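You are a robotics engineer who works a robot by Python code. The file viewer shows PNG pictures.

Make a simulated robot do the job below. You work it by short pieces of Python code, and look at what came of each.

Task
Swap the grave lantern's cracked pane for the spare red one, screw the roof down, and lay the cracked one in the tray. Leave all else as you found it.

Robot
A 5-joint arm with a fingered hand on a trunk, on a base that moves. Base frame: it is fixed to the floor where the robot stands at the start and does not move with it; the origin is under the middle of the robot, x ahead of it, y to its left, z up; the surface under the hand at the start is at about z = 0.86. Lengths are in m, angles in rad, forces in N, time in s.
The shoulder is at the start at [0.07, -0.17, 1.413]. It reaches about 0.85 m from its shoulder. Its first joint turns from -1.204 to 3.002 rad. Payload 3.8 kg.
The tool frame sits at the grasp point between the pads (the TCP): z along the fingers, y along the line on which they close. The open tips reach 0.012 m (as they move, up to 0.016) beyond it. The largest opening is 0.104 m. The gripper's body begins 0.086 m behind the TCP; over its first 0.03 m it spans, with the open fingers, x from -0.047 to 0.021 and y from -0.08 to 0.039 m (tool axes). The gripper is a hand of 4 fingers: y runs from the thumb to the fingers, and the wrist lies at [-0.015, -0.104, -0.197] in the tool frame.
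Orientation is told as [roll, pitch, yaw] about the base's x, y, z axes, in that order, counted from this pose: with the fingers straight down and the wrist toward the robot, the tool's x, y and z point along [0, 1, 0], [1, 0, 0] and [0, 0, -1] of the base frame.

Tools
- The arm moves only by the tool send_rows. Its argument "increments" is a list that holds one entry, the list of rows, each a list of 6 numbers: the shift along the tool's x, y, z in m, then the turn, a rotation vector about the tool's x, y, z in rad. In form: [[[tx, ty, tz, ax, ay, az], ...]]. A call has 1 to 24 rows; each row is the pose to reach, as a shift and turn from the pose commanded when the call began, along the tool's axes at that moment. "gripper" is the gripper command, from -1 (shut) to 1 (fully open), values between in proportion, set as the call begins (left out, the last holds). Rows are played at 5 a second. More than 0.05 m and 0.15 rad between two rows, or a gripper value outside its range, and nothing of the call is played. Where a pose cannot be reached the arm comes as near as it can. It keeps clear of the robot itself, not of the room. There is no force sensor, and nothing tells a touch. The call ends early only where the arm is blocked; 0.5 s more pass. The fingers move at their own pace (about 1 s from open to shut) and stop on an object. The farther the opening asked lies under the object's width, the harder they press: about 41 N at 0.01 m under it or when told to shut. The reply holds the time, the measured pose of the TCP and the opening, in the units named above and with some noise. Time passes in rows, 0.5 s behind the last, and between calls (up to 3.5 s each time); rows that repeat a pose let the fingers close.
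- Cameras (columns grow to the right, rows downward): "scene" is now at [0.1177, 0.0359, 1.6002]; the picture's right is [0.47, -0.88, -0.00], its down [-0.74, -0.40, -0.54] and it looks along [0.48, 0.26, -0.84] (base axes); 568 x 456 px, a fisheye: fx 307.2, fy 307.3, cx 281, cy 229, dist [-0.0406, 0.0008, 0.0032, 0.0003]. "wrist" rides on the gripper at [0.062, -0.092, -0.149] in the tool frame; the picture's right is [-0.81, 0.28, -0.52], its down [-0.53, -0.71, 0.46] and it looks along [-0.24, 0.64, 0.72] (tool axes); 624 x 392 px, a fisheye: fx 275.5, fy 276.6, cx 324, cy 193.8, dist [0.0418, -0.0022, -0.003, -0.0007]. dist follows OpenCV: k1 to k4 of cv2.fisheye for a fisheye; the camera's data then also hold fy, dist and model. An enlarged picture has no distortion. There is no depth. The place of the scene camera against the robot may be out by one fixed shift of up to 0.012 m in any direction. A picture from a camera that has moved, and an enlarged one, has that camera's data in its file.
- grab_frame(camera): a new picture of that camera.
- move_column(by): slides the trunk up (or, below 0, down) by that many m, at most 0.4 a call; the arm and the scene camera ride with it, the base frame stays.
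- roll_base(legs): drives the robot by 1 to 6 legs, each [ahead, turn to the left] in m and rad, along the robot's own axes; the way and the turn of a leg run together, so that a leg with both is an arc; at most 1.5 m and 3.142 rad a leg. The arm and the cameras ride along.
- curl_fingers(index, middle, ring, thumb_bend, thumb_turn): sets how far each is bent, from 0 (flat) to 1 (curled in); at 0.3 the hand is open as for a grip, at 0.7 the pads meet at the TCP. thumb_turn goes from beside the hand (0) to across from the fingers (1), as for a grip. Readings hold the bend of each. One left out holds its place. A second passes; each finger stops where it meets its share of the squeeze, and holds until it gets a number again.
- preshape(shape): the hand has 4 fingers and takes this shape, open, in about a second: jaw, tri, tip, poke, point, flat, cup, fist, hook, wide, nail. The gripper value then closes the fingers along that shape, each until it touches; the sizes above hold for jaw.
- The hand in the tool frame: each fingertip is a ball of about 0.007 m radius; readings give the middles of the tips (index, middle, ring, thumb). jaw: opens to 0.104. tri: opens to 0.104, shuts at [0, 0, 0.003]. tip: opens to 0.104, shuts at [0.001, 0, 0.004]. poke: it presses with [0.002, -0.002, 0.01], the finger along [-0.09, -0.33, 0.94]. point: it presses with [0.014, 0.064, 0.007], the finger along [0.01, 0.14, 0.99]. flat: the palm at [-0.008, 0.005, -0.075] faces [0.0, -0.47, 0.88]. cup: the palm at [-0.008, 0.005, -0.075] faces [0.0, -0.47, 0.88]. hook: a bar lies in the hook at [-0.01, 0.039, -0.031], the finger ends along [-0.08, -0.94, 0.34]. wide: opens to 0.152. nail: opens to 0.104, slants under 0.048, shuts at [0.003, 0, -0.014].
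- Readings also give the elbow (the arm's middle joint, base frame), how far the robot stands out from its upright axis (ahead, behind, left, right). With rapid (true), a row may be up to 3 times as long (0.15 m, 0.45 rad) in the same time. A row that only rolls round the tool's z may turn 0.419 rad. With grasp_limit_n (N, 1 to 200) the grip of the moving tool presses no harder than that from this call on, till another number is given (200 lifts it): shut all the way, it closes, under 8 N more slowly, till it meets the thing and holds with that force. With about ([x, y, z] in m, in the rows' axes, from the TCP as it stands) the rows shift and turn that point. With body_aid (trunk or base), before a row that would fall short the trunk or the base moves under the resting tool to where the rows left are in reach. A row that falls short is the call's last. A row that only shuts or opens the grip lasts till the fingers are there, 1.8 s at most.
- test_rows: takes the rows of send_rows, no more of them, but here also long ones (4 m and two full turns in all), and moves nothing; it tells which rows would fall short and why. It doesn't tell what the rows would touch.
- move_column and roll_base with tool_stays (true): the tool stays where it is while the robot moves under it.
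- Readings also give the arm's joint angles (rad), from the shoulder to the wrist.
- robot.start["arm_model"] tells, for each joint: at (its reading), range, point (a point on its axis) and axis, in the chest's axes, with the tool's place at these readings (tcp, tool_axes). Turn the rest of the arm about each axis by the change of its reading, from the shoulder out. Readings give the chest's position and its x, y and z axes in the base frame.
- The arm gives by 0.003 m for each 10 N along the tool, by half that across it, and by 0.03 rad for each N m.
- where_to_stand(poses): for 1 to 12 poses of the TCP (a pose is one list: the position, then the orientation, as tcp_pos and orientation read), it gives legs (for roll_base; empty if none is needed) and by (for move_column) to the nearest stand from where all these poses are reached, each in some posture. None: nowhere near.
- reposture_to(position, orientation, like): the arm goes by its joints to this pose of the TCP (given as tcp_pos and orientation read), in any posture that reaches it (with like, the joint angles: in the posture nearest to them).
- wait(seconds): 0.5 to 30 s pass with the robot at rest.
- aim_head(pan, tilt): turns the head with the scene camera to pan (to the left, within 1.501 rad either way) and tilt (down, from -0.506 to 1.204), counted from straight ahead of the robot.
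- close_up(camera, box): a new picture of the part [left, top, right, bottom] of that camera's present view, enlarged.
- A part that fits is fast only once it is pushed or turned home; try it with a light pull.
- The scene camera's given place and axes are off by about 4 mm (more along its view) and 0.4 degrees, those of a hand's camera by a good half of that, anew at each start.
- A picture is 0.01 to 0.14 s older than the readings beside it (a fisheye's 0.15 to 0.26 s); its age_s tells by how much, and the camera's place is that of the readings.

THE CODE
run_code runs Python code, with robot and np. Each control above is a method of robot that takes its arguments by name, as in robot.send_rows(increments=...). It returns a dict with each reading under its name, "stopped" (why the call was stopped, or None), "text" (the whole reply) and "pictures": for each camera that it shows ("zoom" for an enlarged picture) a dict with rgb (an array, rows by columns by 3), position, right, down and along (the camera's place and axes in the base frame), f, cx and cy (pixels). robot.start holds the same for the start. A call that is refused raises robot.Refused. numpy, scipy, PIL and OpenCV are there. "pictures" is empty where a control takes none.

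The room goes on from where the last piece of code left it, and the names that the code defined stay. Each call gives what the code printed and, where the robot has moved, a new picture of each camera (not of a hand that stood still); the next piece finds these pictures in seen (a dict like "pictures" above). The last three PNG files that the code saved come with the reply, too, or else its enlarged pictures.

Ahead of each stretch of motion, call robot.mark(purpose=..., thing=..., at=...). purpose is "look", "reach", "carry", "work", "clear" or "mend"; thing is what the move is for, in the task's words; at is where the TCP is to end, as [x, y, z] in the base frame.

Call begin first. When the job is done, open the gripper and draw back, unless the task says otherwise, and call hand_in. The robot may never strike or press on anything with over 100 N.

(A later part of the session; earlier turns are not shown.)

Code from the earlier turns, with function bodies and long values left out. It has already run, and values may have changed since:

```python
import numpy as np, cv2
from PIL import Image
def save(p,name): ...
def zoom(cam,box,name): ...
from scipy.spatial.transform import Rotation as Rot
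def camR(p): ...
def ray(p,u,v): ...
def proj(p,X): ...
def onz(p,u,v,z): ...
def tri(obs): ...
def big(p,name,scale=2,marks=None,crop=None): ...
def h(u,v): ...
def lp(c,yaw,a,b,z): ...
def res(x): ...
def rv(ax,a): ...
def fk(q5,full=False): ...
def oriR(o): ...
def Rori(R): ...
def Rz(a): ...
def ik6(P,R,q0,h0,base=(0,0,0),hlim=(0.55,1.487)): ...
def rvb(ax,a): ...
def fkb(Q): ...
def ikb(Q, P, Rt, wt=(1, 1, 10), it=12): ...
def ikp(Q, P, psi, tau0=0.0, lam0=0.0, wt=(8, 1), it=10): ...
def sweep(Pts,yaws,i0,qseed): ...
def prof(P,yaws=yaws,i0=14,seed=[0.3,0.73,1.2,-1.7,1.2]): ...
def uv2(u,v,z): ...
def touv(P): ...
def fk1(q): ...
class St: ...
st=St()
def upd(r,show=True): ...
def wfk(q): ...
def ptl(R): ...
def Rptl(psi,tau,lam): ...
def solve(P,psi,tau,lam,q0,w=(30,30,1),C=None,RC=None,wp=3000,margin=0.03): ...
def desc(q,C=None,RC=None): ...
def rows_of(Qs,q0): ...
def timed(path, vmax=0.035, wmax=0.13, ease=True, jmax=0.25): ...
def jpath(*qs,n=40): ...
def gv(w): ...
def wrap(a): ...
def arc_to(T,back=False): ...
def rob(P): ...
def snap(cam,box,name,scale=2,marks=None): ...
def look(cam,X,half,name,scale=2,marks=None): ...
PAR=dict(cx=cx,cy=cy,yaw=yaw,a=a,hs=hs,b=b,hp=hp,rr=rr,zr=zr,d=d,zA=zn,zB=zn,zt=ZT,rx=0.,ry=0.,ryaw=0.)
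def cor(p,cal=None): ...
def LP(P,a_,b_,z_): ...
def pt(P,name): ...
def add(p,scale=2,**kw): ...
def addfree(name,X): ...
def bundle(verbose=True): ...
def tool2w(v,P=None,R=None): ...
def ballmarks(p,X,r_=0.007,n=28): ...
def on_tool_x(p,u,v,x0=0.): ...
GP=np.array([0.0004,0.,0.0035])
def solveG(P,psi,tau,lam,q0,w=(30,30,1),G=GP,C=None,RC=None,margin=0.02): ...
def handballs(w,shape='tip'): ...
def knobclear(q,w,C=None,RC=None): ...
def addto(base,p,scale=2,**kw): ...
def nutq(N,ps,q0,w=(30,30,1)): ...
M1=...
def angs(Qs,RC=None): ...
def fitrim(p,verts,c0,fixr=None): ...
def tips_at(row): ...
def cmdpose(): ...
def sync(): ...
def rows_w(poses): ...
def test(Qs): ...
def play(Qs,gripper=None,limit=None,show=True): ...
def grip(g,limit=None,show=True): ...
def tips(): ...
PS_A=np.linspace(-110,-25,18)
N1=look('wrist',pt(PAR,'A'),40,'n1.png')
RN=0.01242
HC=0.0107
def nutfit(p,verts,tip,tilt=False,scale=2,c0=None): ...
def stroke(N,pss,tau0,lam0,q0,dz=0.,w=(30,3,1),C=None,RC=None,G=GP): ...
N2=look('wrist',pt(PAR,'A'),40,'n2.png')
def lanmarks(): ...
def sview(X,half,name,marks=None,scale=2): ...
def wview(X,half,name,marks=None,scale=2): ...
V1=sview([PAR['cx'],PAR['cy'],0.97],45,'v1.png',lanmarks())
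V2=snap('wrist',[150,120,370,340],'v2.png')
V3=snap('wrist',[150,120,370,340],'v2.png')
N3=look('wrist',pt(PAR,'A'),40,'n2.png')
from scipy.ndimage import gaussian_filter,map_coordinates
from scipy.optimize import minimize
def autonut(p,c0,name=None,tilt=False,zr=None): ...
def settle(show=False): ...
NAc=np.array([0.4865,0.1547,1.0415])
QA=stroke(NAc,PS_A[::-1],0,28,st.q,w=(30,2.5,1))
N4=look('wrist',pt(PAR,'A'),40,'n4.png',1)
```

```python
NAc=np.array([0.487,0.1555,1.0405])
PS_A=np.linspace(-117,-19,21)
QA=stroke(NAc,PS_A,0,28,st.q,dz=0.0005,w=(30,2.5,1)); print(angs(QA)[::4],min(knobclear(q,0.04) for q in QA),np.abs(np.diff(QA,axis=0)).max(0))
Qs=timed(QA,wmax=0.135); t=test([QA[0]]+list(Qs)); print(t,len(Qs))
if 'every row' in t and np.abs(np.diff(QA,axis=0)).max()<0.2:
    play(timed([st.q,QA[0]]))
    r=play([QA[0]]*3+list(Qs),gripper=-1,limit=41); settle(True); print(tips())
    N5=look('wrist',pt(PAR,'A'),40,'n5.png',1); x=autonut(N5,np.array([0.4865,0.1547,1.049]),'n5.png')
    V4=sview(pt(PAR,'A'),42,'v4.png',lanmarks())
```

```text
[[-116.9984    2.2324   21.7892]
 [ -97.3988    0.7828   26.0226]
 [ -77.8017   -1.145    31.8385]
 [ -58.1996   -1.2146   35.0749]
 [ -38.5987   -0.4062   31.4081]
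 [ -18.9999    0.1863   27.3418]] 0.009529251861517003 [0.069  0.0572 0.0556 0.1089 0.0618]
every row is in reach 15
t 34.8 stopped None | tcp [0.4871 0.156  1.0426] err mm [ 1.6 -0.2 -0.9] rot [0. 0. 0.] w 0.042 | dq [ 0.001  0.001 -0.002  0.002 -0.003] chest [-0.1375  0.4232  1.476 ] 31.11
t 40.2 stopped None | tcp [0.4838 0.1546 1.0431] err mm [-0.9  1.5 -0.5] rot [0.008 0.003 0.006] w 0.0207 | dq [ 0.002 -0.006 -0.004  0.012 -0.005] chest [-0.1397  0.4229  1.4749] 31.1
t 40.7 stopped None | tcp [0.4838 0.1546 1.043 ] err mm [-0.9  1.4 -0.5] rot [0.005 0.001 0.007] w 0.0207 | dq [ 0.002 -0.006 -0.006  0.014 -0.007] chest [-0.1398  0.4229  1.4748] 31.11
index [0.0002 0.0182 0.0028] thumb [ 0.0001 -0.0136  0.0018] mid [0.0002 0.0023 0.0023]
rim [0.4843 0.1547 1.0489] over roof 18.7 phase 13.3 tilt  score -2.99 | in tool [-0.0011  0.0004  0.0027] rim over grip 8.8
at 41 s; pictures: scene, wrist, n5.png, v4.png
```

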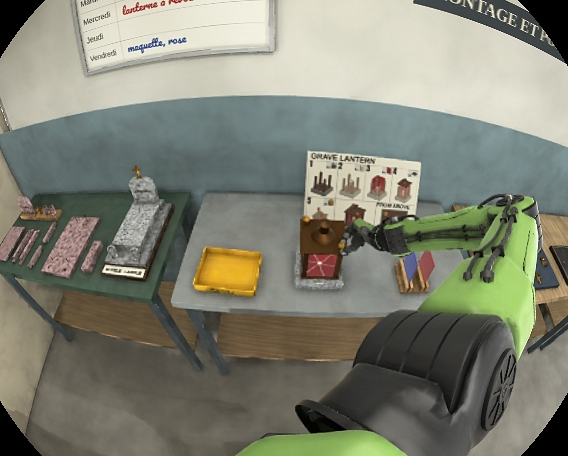

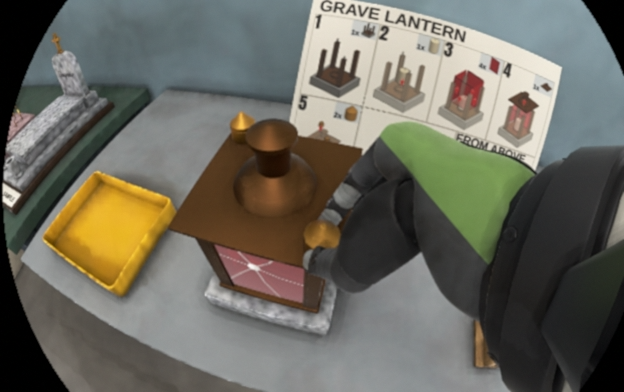

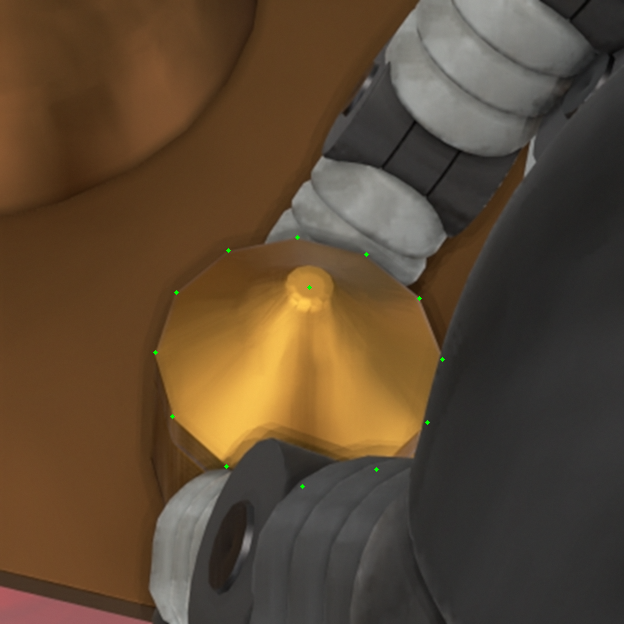

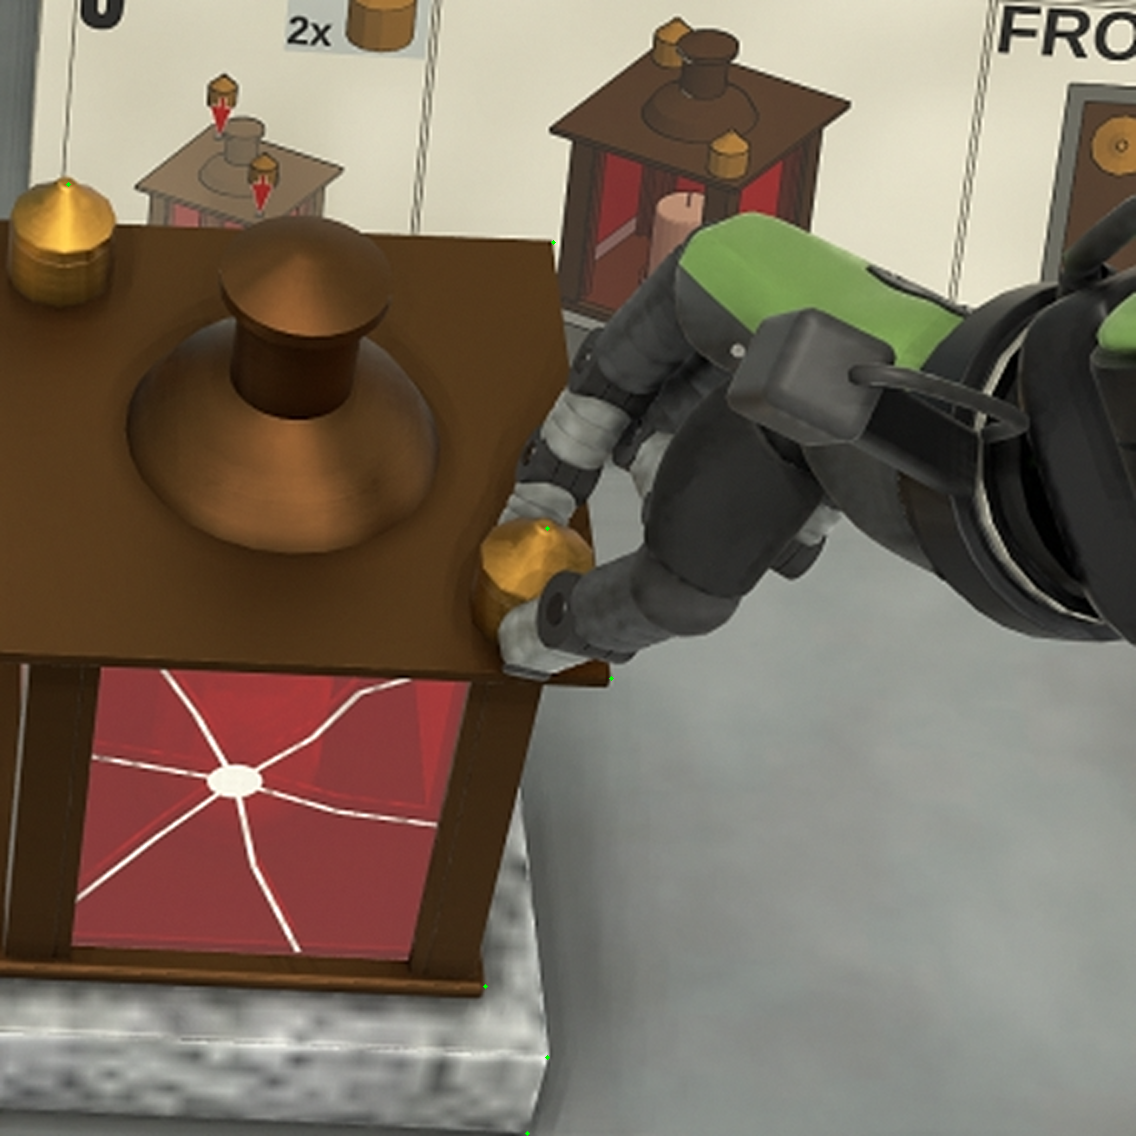

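```python
for V,pts_ in ((V1,[(891,597),(836,178),(369,121),(830,958),(828,453)]),(V4,[(609,678),(552,241),(67,182),(548,1057),(543,525)])):
    print(V['position'],V['along'],np.round(np.array([((h(*p)[0]-V['cx'])/V['f'],(h(*p)[1]-V['cy'])/V['f']) for p in pts_])*880,1).tolist())
for L in st.log[-9:]: print(L['time_s'],L['robot x, y, heading'],L['chest position'],L['chest axes'][2],L['trunk travel left (down, up)'])
Pc,Rc=cmdpose(); print('cmd - tracked',np.round((Pc-st.Pc)*1000,1),Rot.from_matrix(Rc@st.Rc.T).as_rotvec(),'meas-cmd',np.round((st.P-Pc)*1000,1))
V5=snap('wrist',[160,110,380,330],'v5.png'); big(cor(V5),'v5.png',1,lanmarks())
```

```text
[-0.0076  0.4306  1.6797] [ 0.682  -0.1427 -0.7173] [[197.7, 76.2], [184.6, -23.4], [73.5, -36.9], [183.1, 162.1], [182.7, 42.0]]
[-0.0094  0.4312  1.6796] [ 0.6828 -0.1428 -0.7165] [[197.2, 75.5], [184.3, -24.0], [73.8, -37.4], [183.3, 161.8], [182.2, 40.7]]
25.4 [-0.1388, 0.4241, 0.548] [-0.1376, 0.4231, 1.476] [0.0001, -0.0002, 1.0] [-0.928, 0.012]
27.2 [-0.1388, 0.4241, 0.548] [-0.1371, 0.4236, 1.4759] [0.0005, 0.0001, 1.0] [-0.928, 0.012]
30.2 [-0.1388, 0.4241, 0.548] [-0.1377, 0.423, 1.476] [0.0001, -0.0003, 1.0] [-0.928, 0.012]
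30.7 [-0.1388, 0.4241, 0.548] [-0.1376, 0.423, 1.476] [0.0001, -0.0003, 1.0] [-0.928, 0.012]
33.6 [-0.1388, 0.4241, 0.548] [-0.1377, 0.4231, 1.476] [0.0001, -0.0002, 1.0] [-0.928, 0.012]
34.1 [-0.1388, 0.4241, 0.548] [-0.1376, 0.4232, 1.476] [0.0001, -0.0002, 1.0] [-0.928, 0.012]
34.8 [-0.1388, 0.4241, 0.548] [-0.1375, 0.4232, 1.476] [0.0002, -0.0002, 1.0] [-0.928, 0.012]
40.2 [-0.1388, 0.424, 0.548] [-0.1397, 0.4229, 1.4749] [-0.0011, 0.0, 1.0] [-0.928, 0.012]
40.7 [-0.1388, 0.4241, 0.548] [-0.1398, 0.4229, 1.4748] [-0.0011, 0.0001, 1.0] [-0.928, 0.012]
cmd - tracked [ 0.3 -0.5 -0.2] [ 0.     -0.      0.0001] meas-cmd [-2.9  1.5 -0.6]
at 41 s; pictures: scene, wrist, v5.png
```

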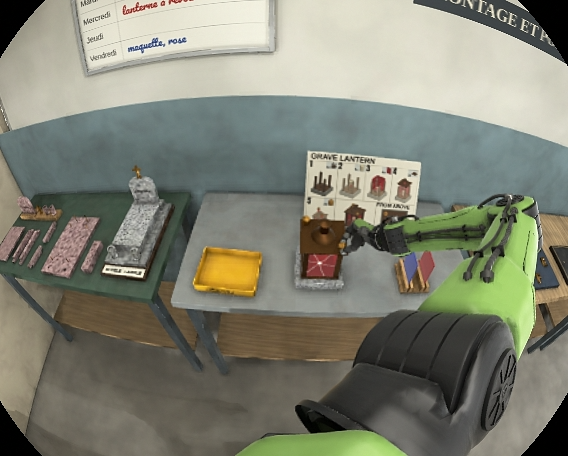

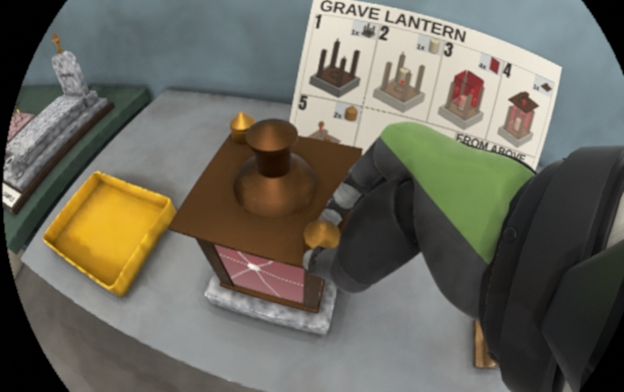

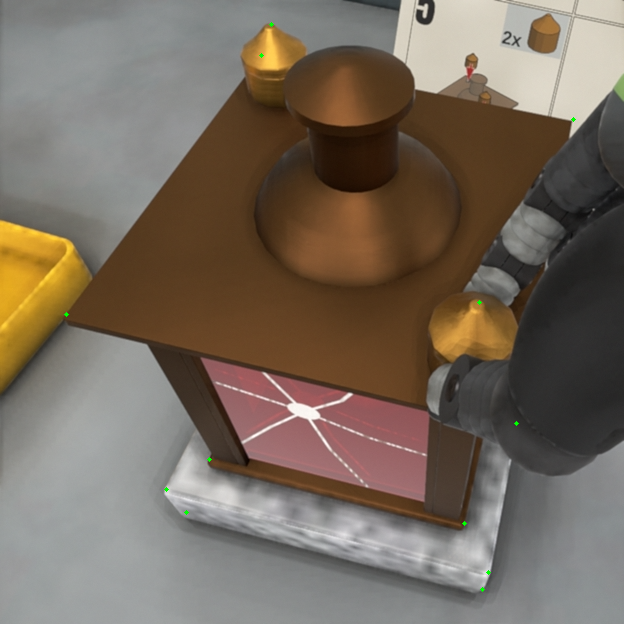

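```python
def edge_fit(p,A,B,t0=0.,t1=1.,n=40,win=25,sig=1.5,mind=4):
    # sub-pixel edge points near the projected segment A-B
    im=np.asarray(p['rgb']).astype(float); H,W=im.shape[:2]; sm=gaussian_filter(im,(sig,sig,0))
    X=np.array([A+(B-A)*t for t in np.linspace(t0,t1,n)]); U=proj(p,X); e=U[-1]-U[0]; nn=np.array([e[1],-e[0]])/np.linalg.norm(e); out=[]
    s=np.arange(-win,win+.01,.25)
    for u in U:
        S=u+s[:,None]*nn
        if S.min()<1 or S[:,0].max()>W-2 or S[:,1].max()>H-2: continue
        v=np.stack([map_coordinates(sm[...,c],S.T[::-1],order=1) for c in range(3)],1); g=np.linalg.norm(v[4:]-v[:-4],axis=1); i=g.argmax()
        if g[i]>mind:
            lo,hi=max(0,i-6),min(len(g),i+7); wv=np.maximum(g[lo:hi]-0.5*g[i],0); out.append(u+nn*(s[2:-2][lo:hi]*wv).sum()/wv.sum())
    return np.array(out)
def nut_h(p,x,c1='roof_nr',c2='roof_fr',t0=0.24,t1=0.5):
    p=cor(p); A,B=pt(PAR,c1),pt(PAR,c2); E=edge_fit(p,A,B,t0,t1,win=14)
    e=(B-A)/np.linalg.norm(B-A); nn=np.array([-e[1],e[0],0]); 
    if (np.array([PAR['cx'],PAR['cy'],0])-A)@nn<0: nn=-nn
    off=np.median([(onz(p,u,v,PAR['zr'])-A)@nn for u,v in E]); o=np.array(p['position']); dv=x[:3]-o
    t=(off+PAR['rr']-PAR['d']-(o-A)@nn)/(dv@nn); return round((o[2]+t*dv[2]-PAR['zr'])*1000,2),round(off*1000,2),len(E)
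NAc=np.array([0.4866,0.1552,1.0408])
QA=stroke(NAc,PS_A[::-1],0,28,st.q,w=(30,2.5,1))
r=play(timed(np.r_[[st.q],QA[1:]],wmax=0.14),gripper=gv(0.038)); settle(True); print(tips())
N6=look('wrist',pt(PAR,'A'),40,'n6.png',1); x6=autonut(N6,np.array([0.4865,0.1547,1.049]),'n6.png')
keep=(st.P,st.R)
for N in (M1,N1,N4):
    st.P=np.array(N['rd']['tcp_pos']); st.R=oriR(N['rd']['orientation']); xx=autonut(N,np.array([0.4865,0.1547,1.049])); print(nut_h(N,xx))
st.P,st.R=keep; print(nut_h(N6,x6))
```

```text
t 43.9 stopped None | tcp [0.485  0.1566 1.0426] err mm [-0.8  0.2 -1. ] rot [-0.003  0.002  0.002] w 0.0401 | dq [-0.002  0.001  0.005 -0.004 -0.001] chest [-0.1385  0.4233  1.4753] 31.11
t 44.4 stopped None | tcp [0.4851 0.1564 1.0427] err mm [-0.8 -0.1 -0.8] rot [-0.002  0.001  0.004] w 0.0401 | dq [-0.004  0.002  0.006 -0.004 -0.003] chest [-0.1384  0.4234  1.4753] 31.11
index [0.0005 0.0259 0.0041] thumb [ 0.0004 -0.0263  0.003 ] mid [ 0.0004 -0.0002  0.0036]
rim [0.486  0.1553 1.0476] over roof 17.3 phase 7.8 tilt  score -4.82 | in tool [0.0001 0.0007 0.0033] rim over grip 8.0
rim [0.4858 0.1549 1.0494] over roof 19.1 phase 0.1 tilt  score -4.96 | in tool [ 0.0014 -0.0002  0.0038] rim over grip 7.9
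(np.float64(17.79), np.float64(-0.12), 24)
rim [0.4866 0.1551 1.0477] over roof 17.5 phase -0.5 tilt  score -4.08 | in tool [ 0.0001 -0.0025  0.0034] rim over grip 8.3
(np.float64(17.87), np.float64(1.35), 17)
rim [0.4866 0.156  1.0477] over roof 17.5 phase 0.8 tilt  score -4.96 | in tool [ 0.0002 -0.0019  0.0035] rim over grip 6.2
numpy/_core/fromnumeric.py:3860: RuntimeWarning: Mean of empty slice.
  return _methods._mean(a, axis=axis, dtype=dtype,
numpy/_core/_methods.py:144: RuntimeWarning: invalid value encountered in scalar divide
  ret = ret.dtype.type(ret / rcount)
(np.float64(nan), np.float64(nan), 0)
(np.float64(17.96), np.float64(1.47), 13)
at 44 s; pictures: scene, wrist, n6.png
```

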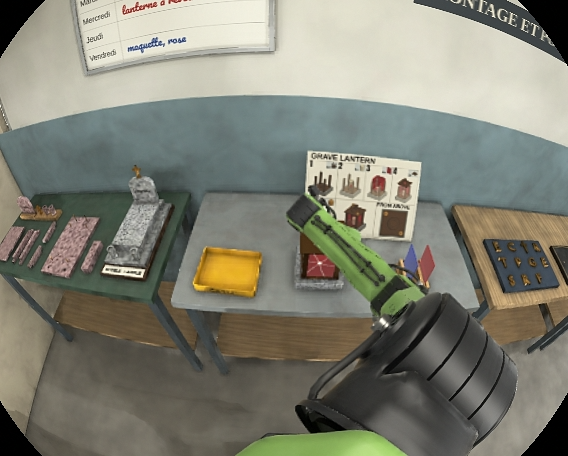

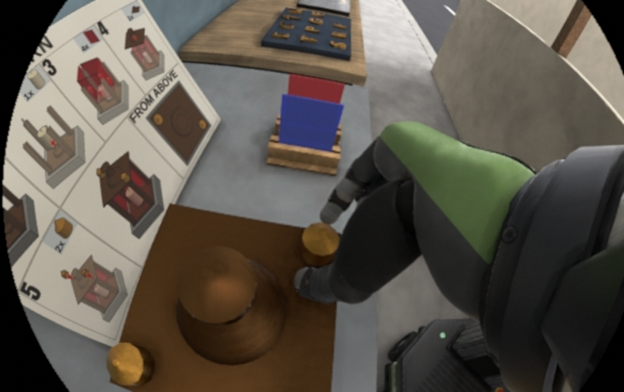

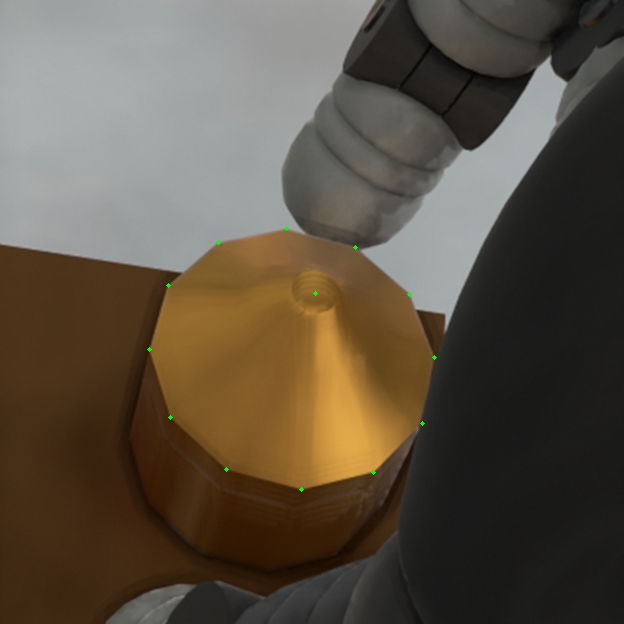

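```python
QA=stroke(NAc,PS_A,0,28,st.q,dz=0.0003,w=(30,2.5,1))
grip(gv(0.015),41); settle(); print(tips(),st.r['gripper_width'])
N7=look('wrist',pt(PAR,'A'),40,'n7.png',1); x=autonut(N7,np.array([0.4865,0.1547,1.048]),'n7.png')
play(timed(QA[0:3])); settle(); print(np.degrees(ptl(st.R)))
N8=look('wrist',pt(PAR,'A'),40,'n8.png',1); x=autonut(N8,np.array([0.4865,0.1547,1.048]),'n8.png')
play(timed(QA[2:6])); settle(); print(np.degrees(ptl(st.R)),tips())
N9=look('wrist',pt(PAR,'A'),40,'n9.png',1); x=autonut(N9,np.array([0.4865,0.1547,1.048]),'n9.png')
```

```text
t 45.5 stopped None | tcp [0.4856 0.1555 1.0438] err mm [-1.8 -2.7  0.9] rot [-0.003  0.002  0.006] w 0.0204 | dq [-0.006  0.002  0.006 -0.003 -0.003] chest [-0.1366  0.4251  1.4751] 31.13
index [0.0007 0.0158 0.0034] thumb [ 0.     -0.0156  0.003 ] mid [0.0003 0.0001 0.0032] 0.0193
rim [0.4867 0.1551 1.0493] over roof 19.0 phase 10.4 tilt  score -3.86 | in tool [-0.0003  0.0001  0.0032] rim over grip 9.3
t 46.9 stopped None | tcp [0.4855 0.1552 1.043 ] err mm [-0.5 -0.5  0.5] rot [-0.002  0.001 -0.002] w 0.0201 | dq [ 0.002  0.001 -0.002 -0.001 -0.002] chest [-0.1371  0.4236  1.474 ] 31.09
[-106.9139    1.4897   23.6632]
rim [0.4869 0.1548 1.0488] over roof 18.5 phase -12.2 tilt  score -3.53 | in tool [0.0002 0.0001 0.0034] rim over grip 8.8
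t 48.5 stopped None | tcp [0.4852 0.1543 1.0435] err mm [-0.4 -1.6  0.8] rot [ 0.001  0.003 -0.002] w 0.0202 | dq [ 0.004 -0.001 -0.004 -0.    -0.002] chest [-0.1376  0.424   1.474 ] 31.12
[-92.59     0.1146  27.4447] index [0.0007 0.0158 0.0034] thumb [-0.0003 -0.0149  0.002 ] mid [0.0002 0.0005 0.0027]
rim [0.4871 0.1542 1.0478] over roof 17.5 phase 1.5 tilt  score -3.60 | in tool [ 0.0004 -0.0001  0.0035] rim over grip 7.2
at 49 s; pictures: scene, wrist, n7.png, n8.png, n9.png
```

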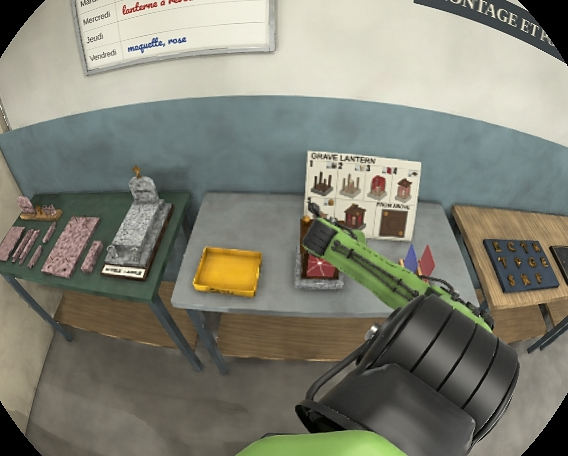

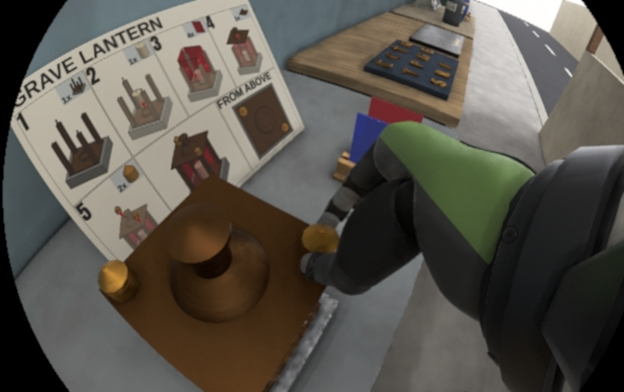

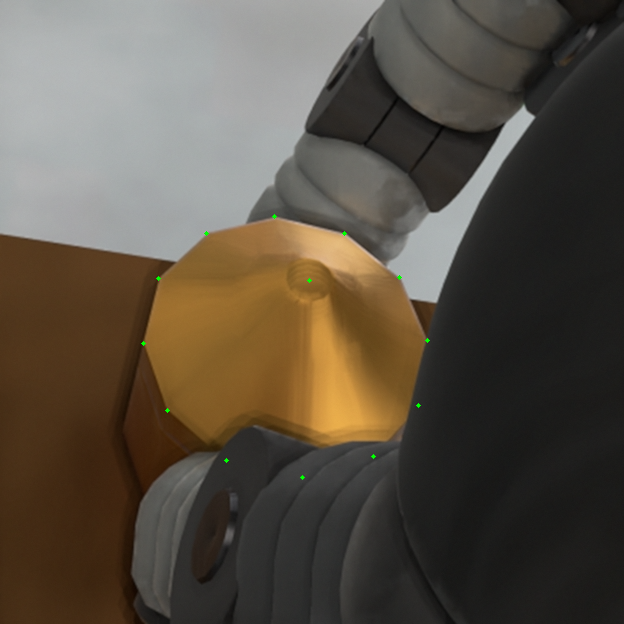

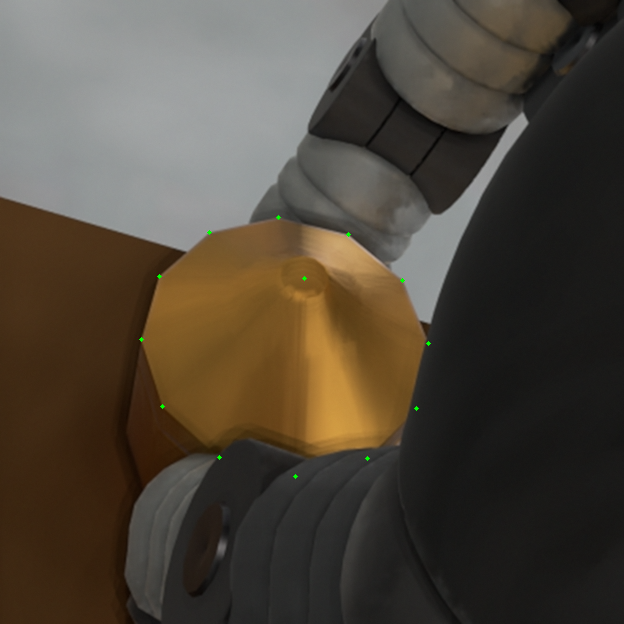

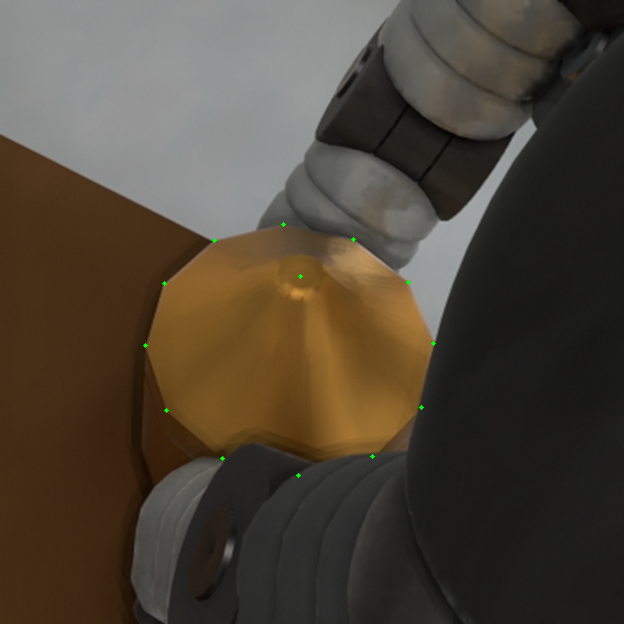

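```python
# plan against the unloaded chest frame, not the flexed one
_upd=upd
def setframe(r=None):
    r=st.r if r is None else r
    ax=np.array(r['chest axes']); U,_,Vt=np.linalg.svd(ax.T); st.CN=np.array(r['chest position']); st.RCN=U@Vt; st.C=st.CN; st.RC=st.RCN
def upd(r,show=True):
    _upd(r,False); st.Cm=st.C.copy(); st.C=st.CN; st.RC=st.RCN
    if show:
        e=Rot.from_matrix(st.R@st.Rc.T).as_rotvec()
        print('t',r['time_s'],r['stopped'],'| tcp',st.P,'meas-cmd',np.round((st.P-st.Pc)*1000,1),np.round(e,3),'w',r['gripper_width'],'ptl',np.round(np.degrees(ptl(st.R)),1),'flex',np.round((st.Cm-st.CN)*1000,1))
    return r
print(st.r['trunk travel left (down, up)'])
setframe([L for L in st.log if abs(L['time_s']-34.1)<0.05][0]); st.CN[2]=1.4745; sync(); print(st.Pc,st.Pc+st.Rc@GP)
Gc=st.Pc+st.Rc@GP; a_=ptl(st.Rc)
qp=solveG(Gc+[0,0,0.0025],a_[0],a_[1],a_[2],st.q,w=(30,2.5,1)); print(desc(qp))
play([qp,qp]); settle(True)
N10=look('wrist',pt(PAR,'A'),40,'n10.png',1); x=autonut(N10,np.array([0.4865,0.1547,1.049]),'n10.png'); print(nut_h(N10,x,t0=0.24,t1=0.45))
```

```text
[-0.928, 0.012]
[0.4858 0.1557 1.0429] [0.4878 0.1556 1.0399]
P [0.4858 0.1557 1.0454] yaw/tau/lean [-92.5   0.1  27.6] q [-0.075  0.783  1.686 -1.657  2.365]
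t 49.5 None | tcp [0.4854 0.1543 1.0438] meas-cmd [-0.4 -1.4 -1.6] [-0.     0.007 -0.004] w 0.0202 ptl [-92.8   0.1  27.3] flex [-0.9  0.   0.1]
t 50.0 None | tcp [0.4854 0.1544 1.0439] meas-cmd [-0.4 -1.3 -1.5] [-0.     0.007 -0.004] w 0.0201 ptl [-92.8   0.1  27.3] flex [-1.   0.2  0.1]
rim [0.4861 0.1549 1.0486] over roof 18.4 phase 3.5 tilt  score -3.56 | in tool [-0.0008 -0.0006  0.0029] rim over grip 7.7
(np.float64(18.33), np.float64(0.76), 38)
at 50 s; pictures: scene, wrist, n10.png
```

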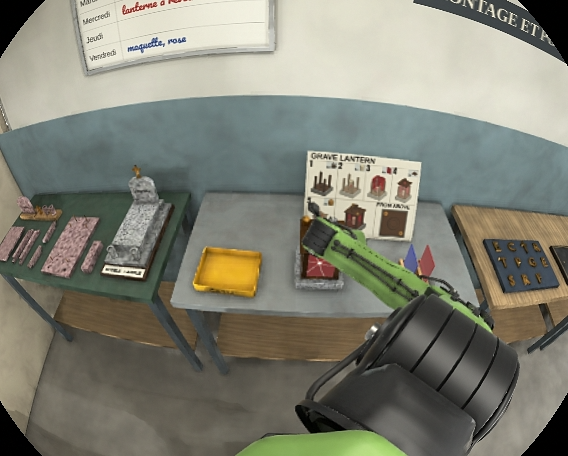

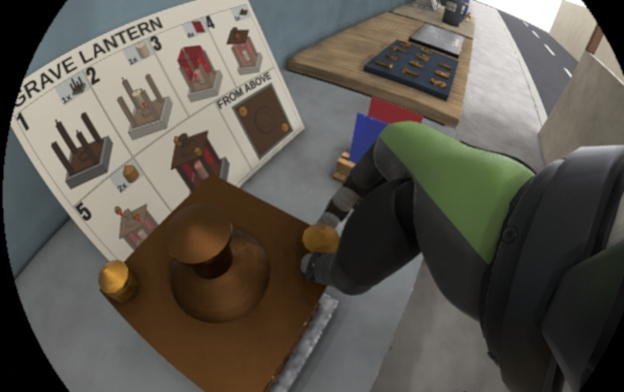

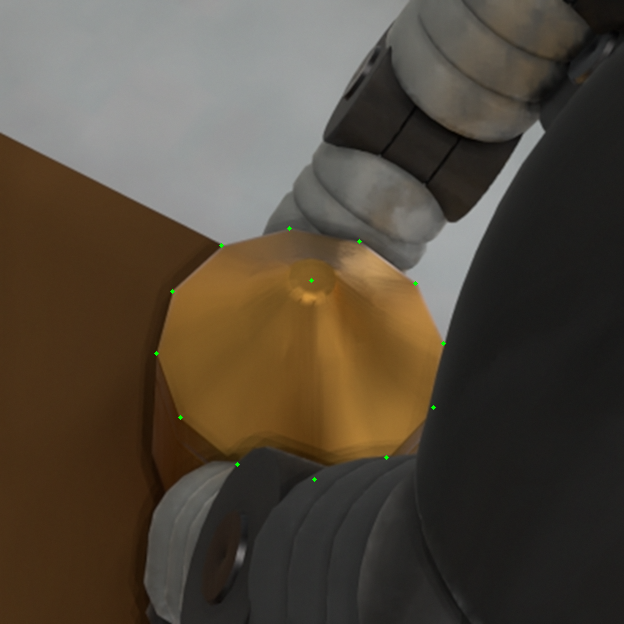

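```python
NAc=np.array([0.4868,0.155,1.0422])
QA=stroke(NAc,np.linspace(-92.5,-19,16),0,28,st.q,dz=0.0002,w=(30,2.5,1))
play(timed(np.r_[[st.q],QA[1:]],wmax=0.14)); settle(True); print(tips())
def check(name,N0=None,**kw):
    N0=np.array([0.4865,0.1547,1.049]) if N0 is None else N0
    N=look('wrist',N0+[0,0,0.008],40,name,1); x=autonut(N,N0,name,**kw); return N,x
N11,x=check('n11.png')
def cycle(N,pss,zg,pull,lam0,name,N0=None,wgrip=0.016,wopen=0.038,limit=35,w=(30,2.5,1),tau0=0):
    Ng=np.array([N[0],N[1],zg]); QB=stroke(Ng,pss[::-1],tau0,lam0,st.q,w=w); assert np.abs(np.diff(np.r_[[st.q],QB],axis=0)).max()<0.25
    play([st.q]+list(timed(np.r_[[st.q],QB[1:]],wmax=0.142)),gripper=gv(wopen))
    QF=stroke(Ng,pss,tau0,lam0,st.q,dz=pull,w=w); assert np.abs(np.diff(np.r_[[st.q],QF],axis=0)).max()<0.25
    play([st.q]*3+list(timed(QF,wmax=0.142)),gripper=gv(wgrip),limit=limit,show=False); settle(True); print(tips())
    return check(name,N0)
```

```text
t 52.6 None | tcp [0.485  0.1522 1.0434] meas-cmd [-1.2 -1.  -2. ] [-0.003  0.     0.002] w 0.019 ptl [-18.9   0.7  24.9] flex [0.8 0.4 0.2]
t 53.1 None | tcp [0.4854 0.1525 1.0433] meas-cmd [-0.8 -0.7 -2.1] [-0.003 -0.    -0.001] w 0.0198 ptl [-19.1   0.6  24.9] flex [1.1 0.5 0.3]
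index [0.0001 0.0147 0.0029] thumb [-0.0008 -0.0177  0.0026] mid [-0.0003 -0.0015  0.0027]
rim [0.487  0.154  1.0476] over roof 17.3 phase -14.7 tilt  score -3.25 | in tool [0.0005 0.0011 0.0035] rim over grip 7.3
at 53 s; pictures: scene, wrist, n11.png
```

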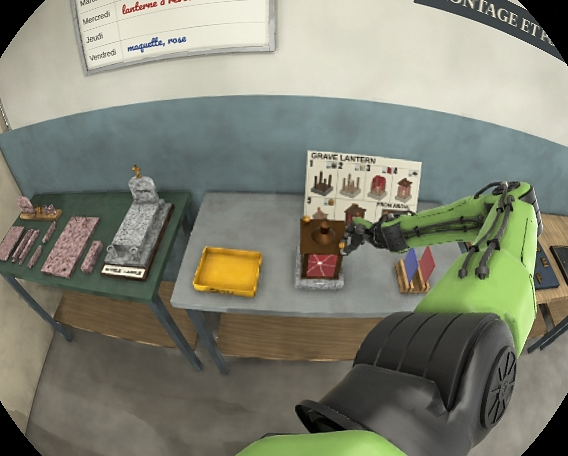

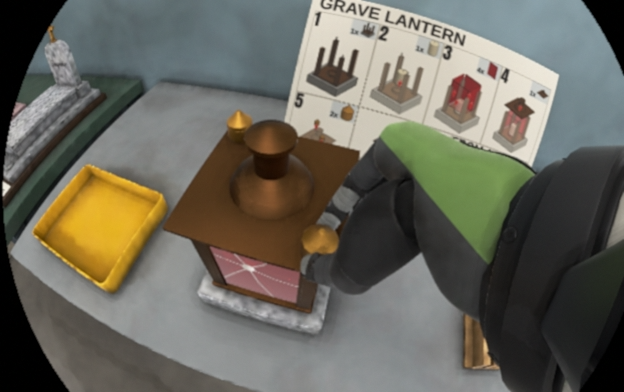

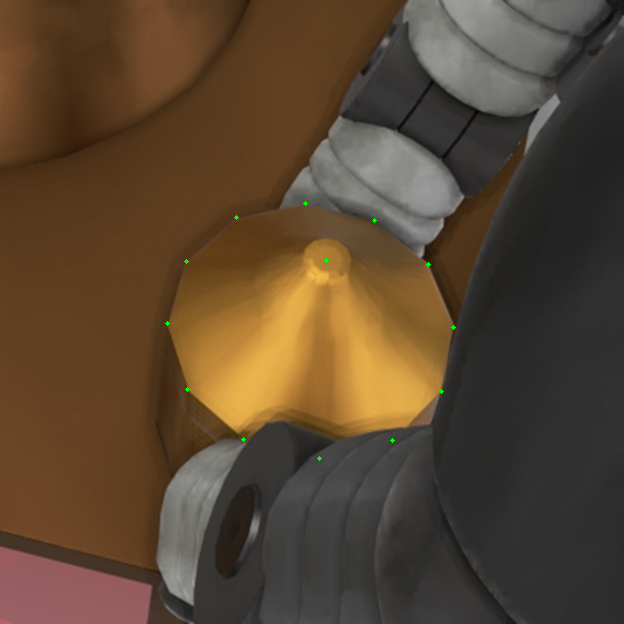

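```python
def hA(N,x): return nut_h(N,x,'roof_nr','roof_nl',0.24,0.36)
print(hA(N11,x))
N12,x=cycle(NAc,PS_A,1.0408,0.002,28,'n12.png'); print(hA(N12,x))
```

```text
(np.float64(20.87), np.float64(-0.66), 15)
t 57.4 None | tcp [0.4855 0.1545 1.0445] meas-cmd [ 0.3 -1.2  0.6] [ 0.001 -0.     0.001] w 0.0393 ptl [-116.9    2.2   21.9] flex [-0.3  0.4  0.8]
t 62.5 None | tcp [0.4859 0.1527 1.046 ] meas-cmd [-0.3 -0.6  0.2] [-0.005 -0.002  0.003] w 0.0202 ptl [-18.9   0.6  24.5] flex [ 0.3 -0.1  0.8]
index [0.0004 0.0158 0.0027] thumb [ 0.0037 -0.0184  0.0037] mid [ 0.0021 -0.0013  0.0032]
rim [0.4919 0.1539 1.0387] over roof 8.4 phase 12.9 tilt  score -1.99 | in tool [0.0016 0.0053 0.004 ] rim over grip -4.3
(np.float64(21.07), np.float64(-1.2), 15)
at 62 s; pictures: scene, wrist, n12.png
```

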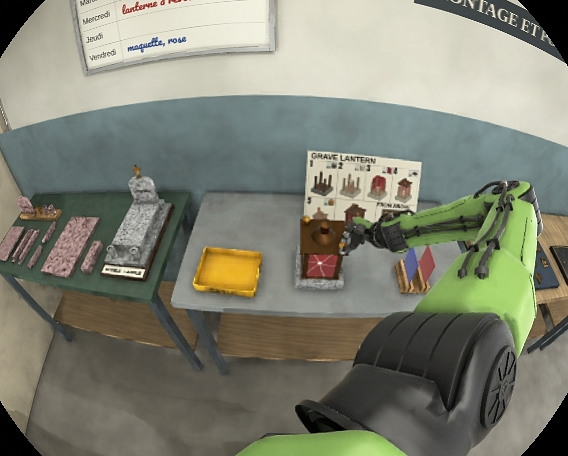

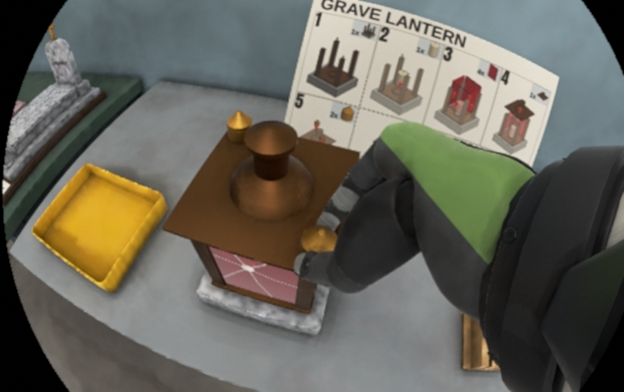

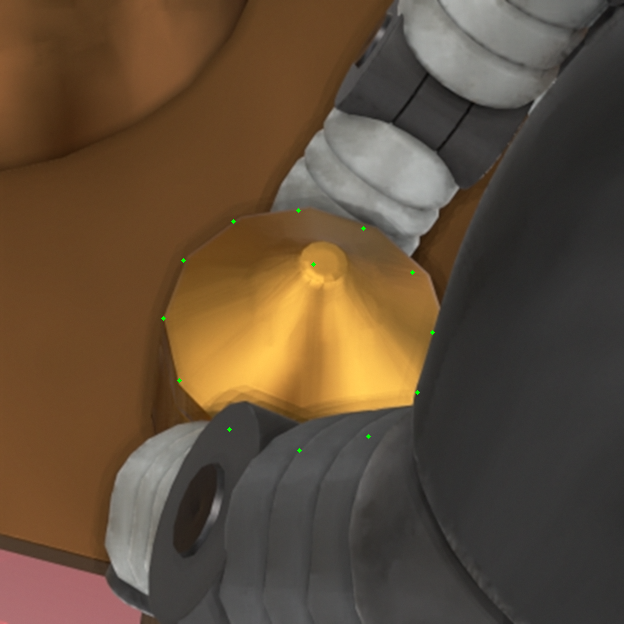

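```python
big(N12,'n12.png',2)
V6=sview(pt(PAR,'A'),40,'v6.png',lanmarks())
print(st.r['bend'],st.r['fingertips'])
```

```text
[0.63, 1.0, 1.0, 0.63, 0.99] [[0.0004, 0.0158, 0.0027], [-0.0082, -0.0019, -0.0594], [-0.0253, -0.0035, -0.0663], [0.0037, -0.0184, 0.0037]]
at 62 s; pictures: n12.png, v6.png
```

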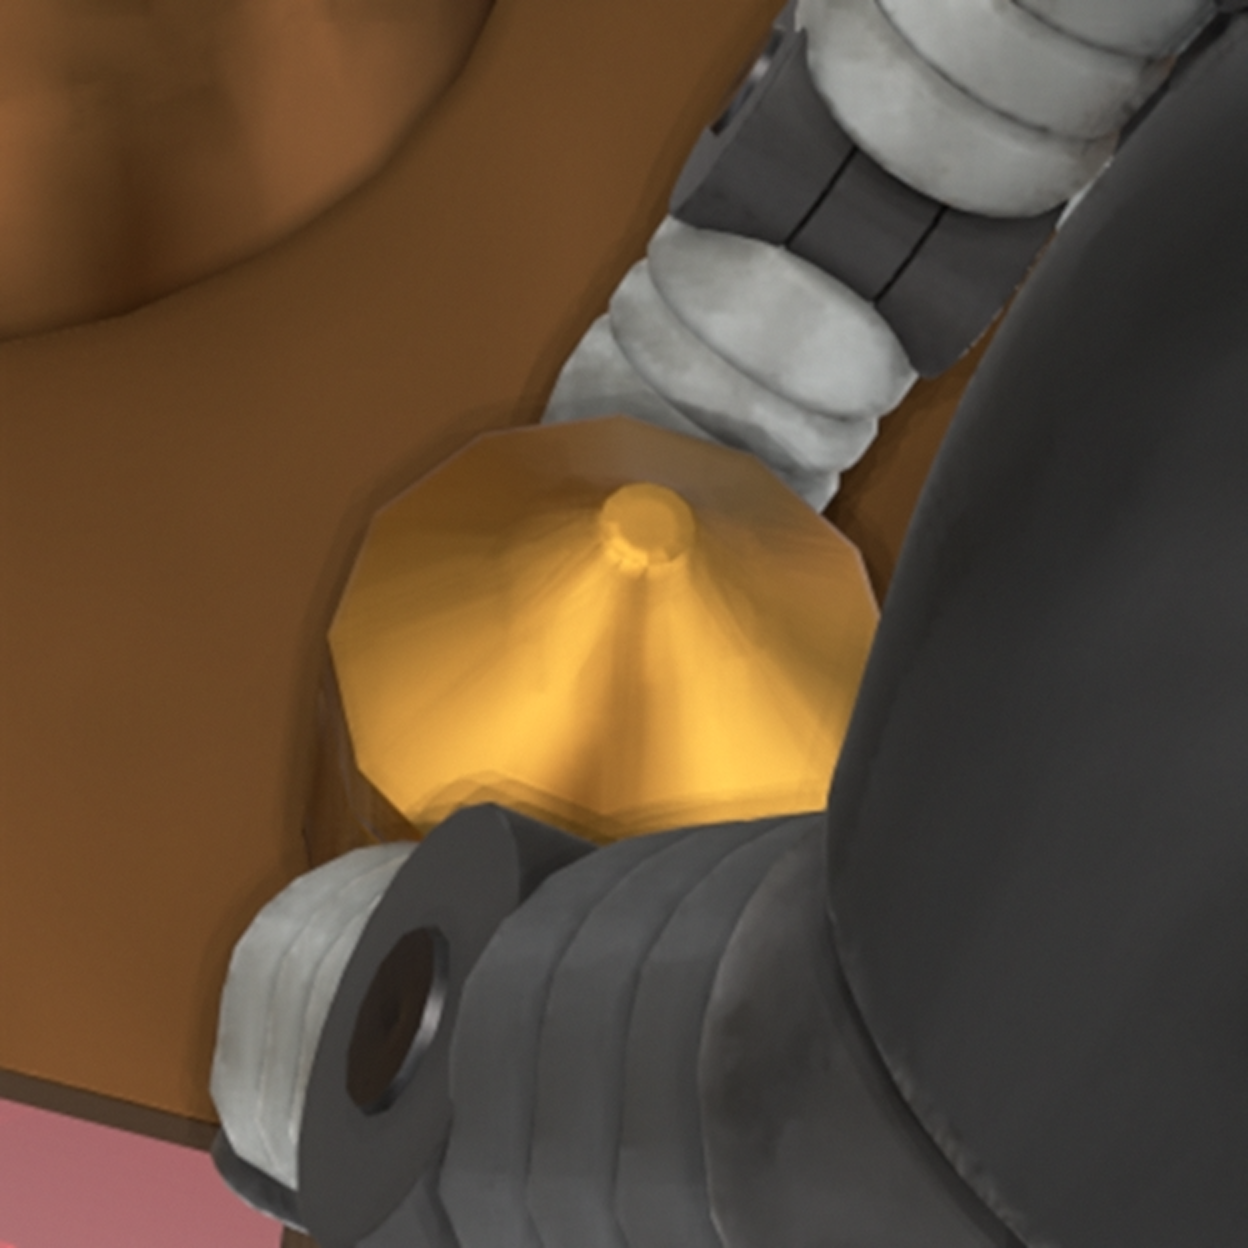

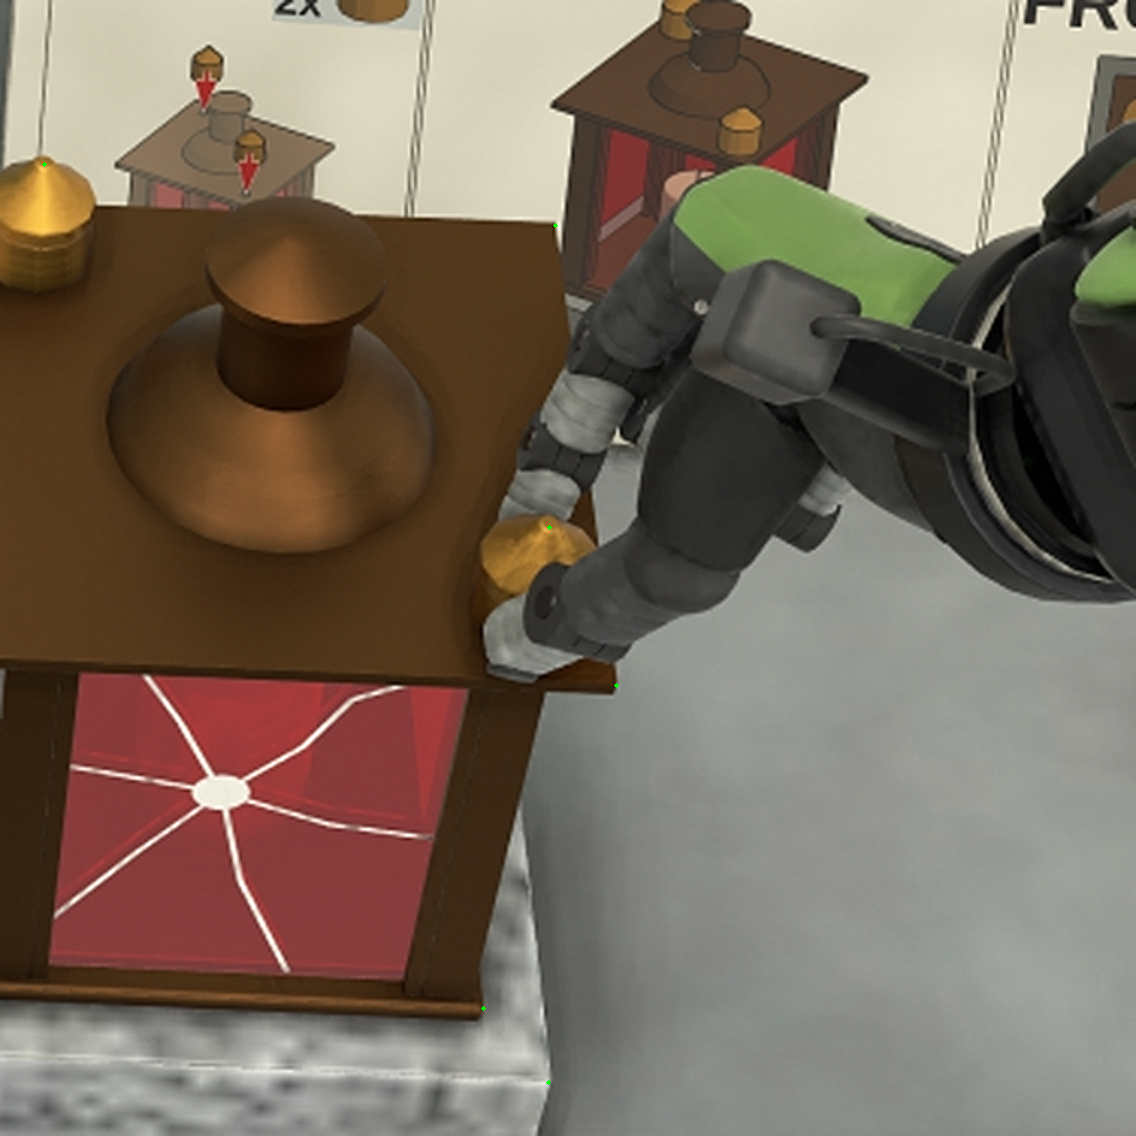

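```python
def withpose(N,f):
    keep=(st.P,st.R); st.P=np.array(N['rd']['tcp_pos']); st.R=oriR(N['rd']['orientation'])
    try: return f()
    finally: st.P,st.R=keep
def edge_h(N,x,uvs,c1='roof_nr',c2='roof_nl'):
    p=cor(N); A,B=pt(PAR,c1),pt(PAR,c2); e=(B-A)/np.linalg.norm(B-A); nn=np.array([-e[1],e[0],0])
    if (np.array([PAR['cx'],PAR['cy'],0])-A)@nn<0: nn=-nn
    off=np.mean([(onz(p,u,v,PAR['zr'])-A)@nn for u,v in uvs]); o=np.array(p['position']); dv=x[:3]-o
    t=(off+PAR['rr']-PAR['d']-(o-A)@nn)/(dv@nn); return round((o[2]+t*dv[2]-PAR['zr'])*1000,2),round(off*1000,2)
def top_edge(N,cols=(10,40,70),y0=480,y1=620):
    im=gaussian_filter(np.asarray(N['rgb']).astype(float),(1,3,0)); out=[]
    for c in cols:
        g=-np.diff(im[y0:y1,c,0]); i=g.argmax(); w_=np.maximum(g[i-3:i+4],0); out.append((c,y0+0.5+(np.arange(i-3,i+4)*w_).sum()/w_.sum()))
    return out
x12=nutfit(N12,[(482,434),(618,414),(752,455),(856,549),(357,763),(328,637),(374,515)],(648,519))
for nm,N,xx in (('91',N3,None),('193',N5,None),('285',N11,None),('383',N12,x12)):
    if xx is None: xx=withpose(N,lambda:autonut(N,np.array([0.4865,0.1547,1.049])))
    print(nm,top_edge(N),edge_h(N,xx,top_edge(N)))
```

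```text
rim centre [0.4869 0.1543 1.0472] over roof 16.9 mm phase 11.8 tilt [0. 0.] res 3.6
  axis at grip height in tool [0.0004 0.0005 0.0035] rim over grip 4.2
rim [0.4867 0.1546 1.0487] over roof 18.4 phase 3.5 tilt  score -3.11 | in tool [-0.0005 -0.001   0.003 ] rim over grip 9.4
91 [(10, np.float64(571.2644025834229)), (40, np.float64(575.1099632858709)), (70, np.float64(579.510712453925))] (np.float64(18.4), np.float64(0.96))
rim [0.4843 0.1547 1.0489] over roof 18.7 phase 13.3 tilt  score -2.99 | in tool [-0.0011  0.0004  0.0027] rim over grip 8.8
193 [(10, np.float64(571.6432707681587)), (40, np.float64(578.7656640289441)), (70, np.float64(585.8844496415591))] (np.float64(18.69), np.float64(-1.46))
rim [0.487  0.154  1.0476] over roof 17.3 phase -14.7 tilt  score -3.25 | in tool [0.0005 0.0011 0.0035] rim over grip 7.3
285 [(10, np.float64(532.635891566715)), (40, np.float64(540.3949421515366)), (70, np.float64(548.4077305462318))] (np.float64(18.5), np.float64(0.73))
383 [(10, np.float64(535.8583152907399)), (40, np.float64(543.4256373762754)), (70, np.float64(551.3315596932675))] (np.float64(18.98), np.float64(0.03))
at 62 s; pictures: none, as the robot has not moved
```

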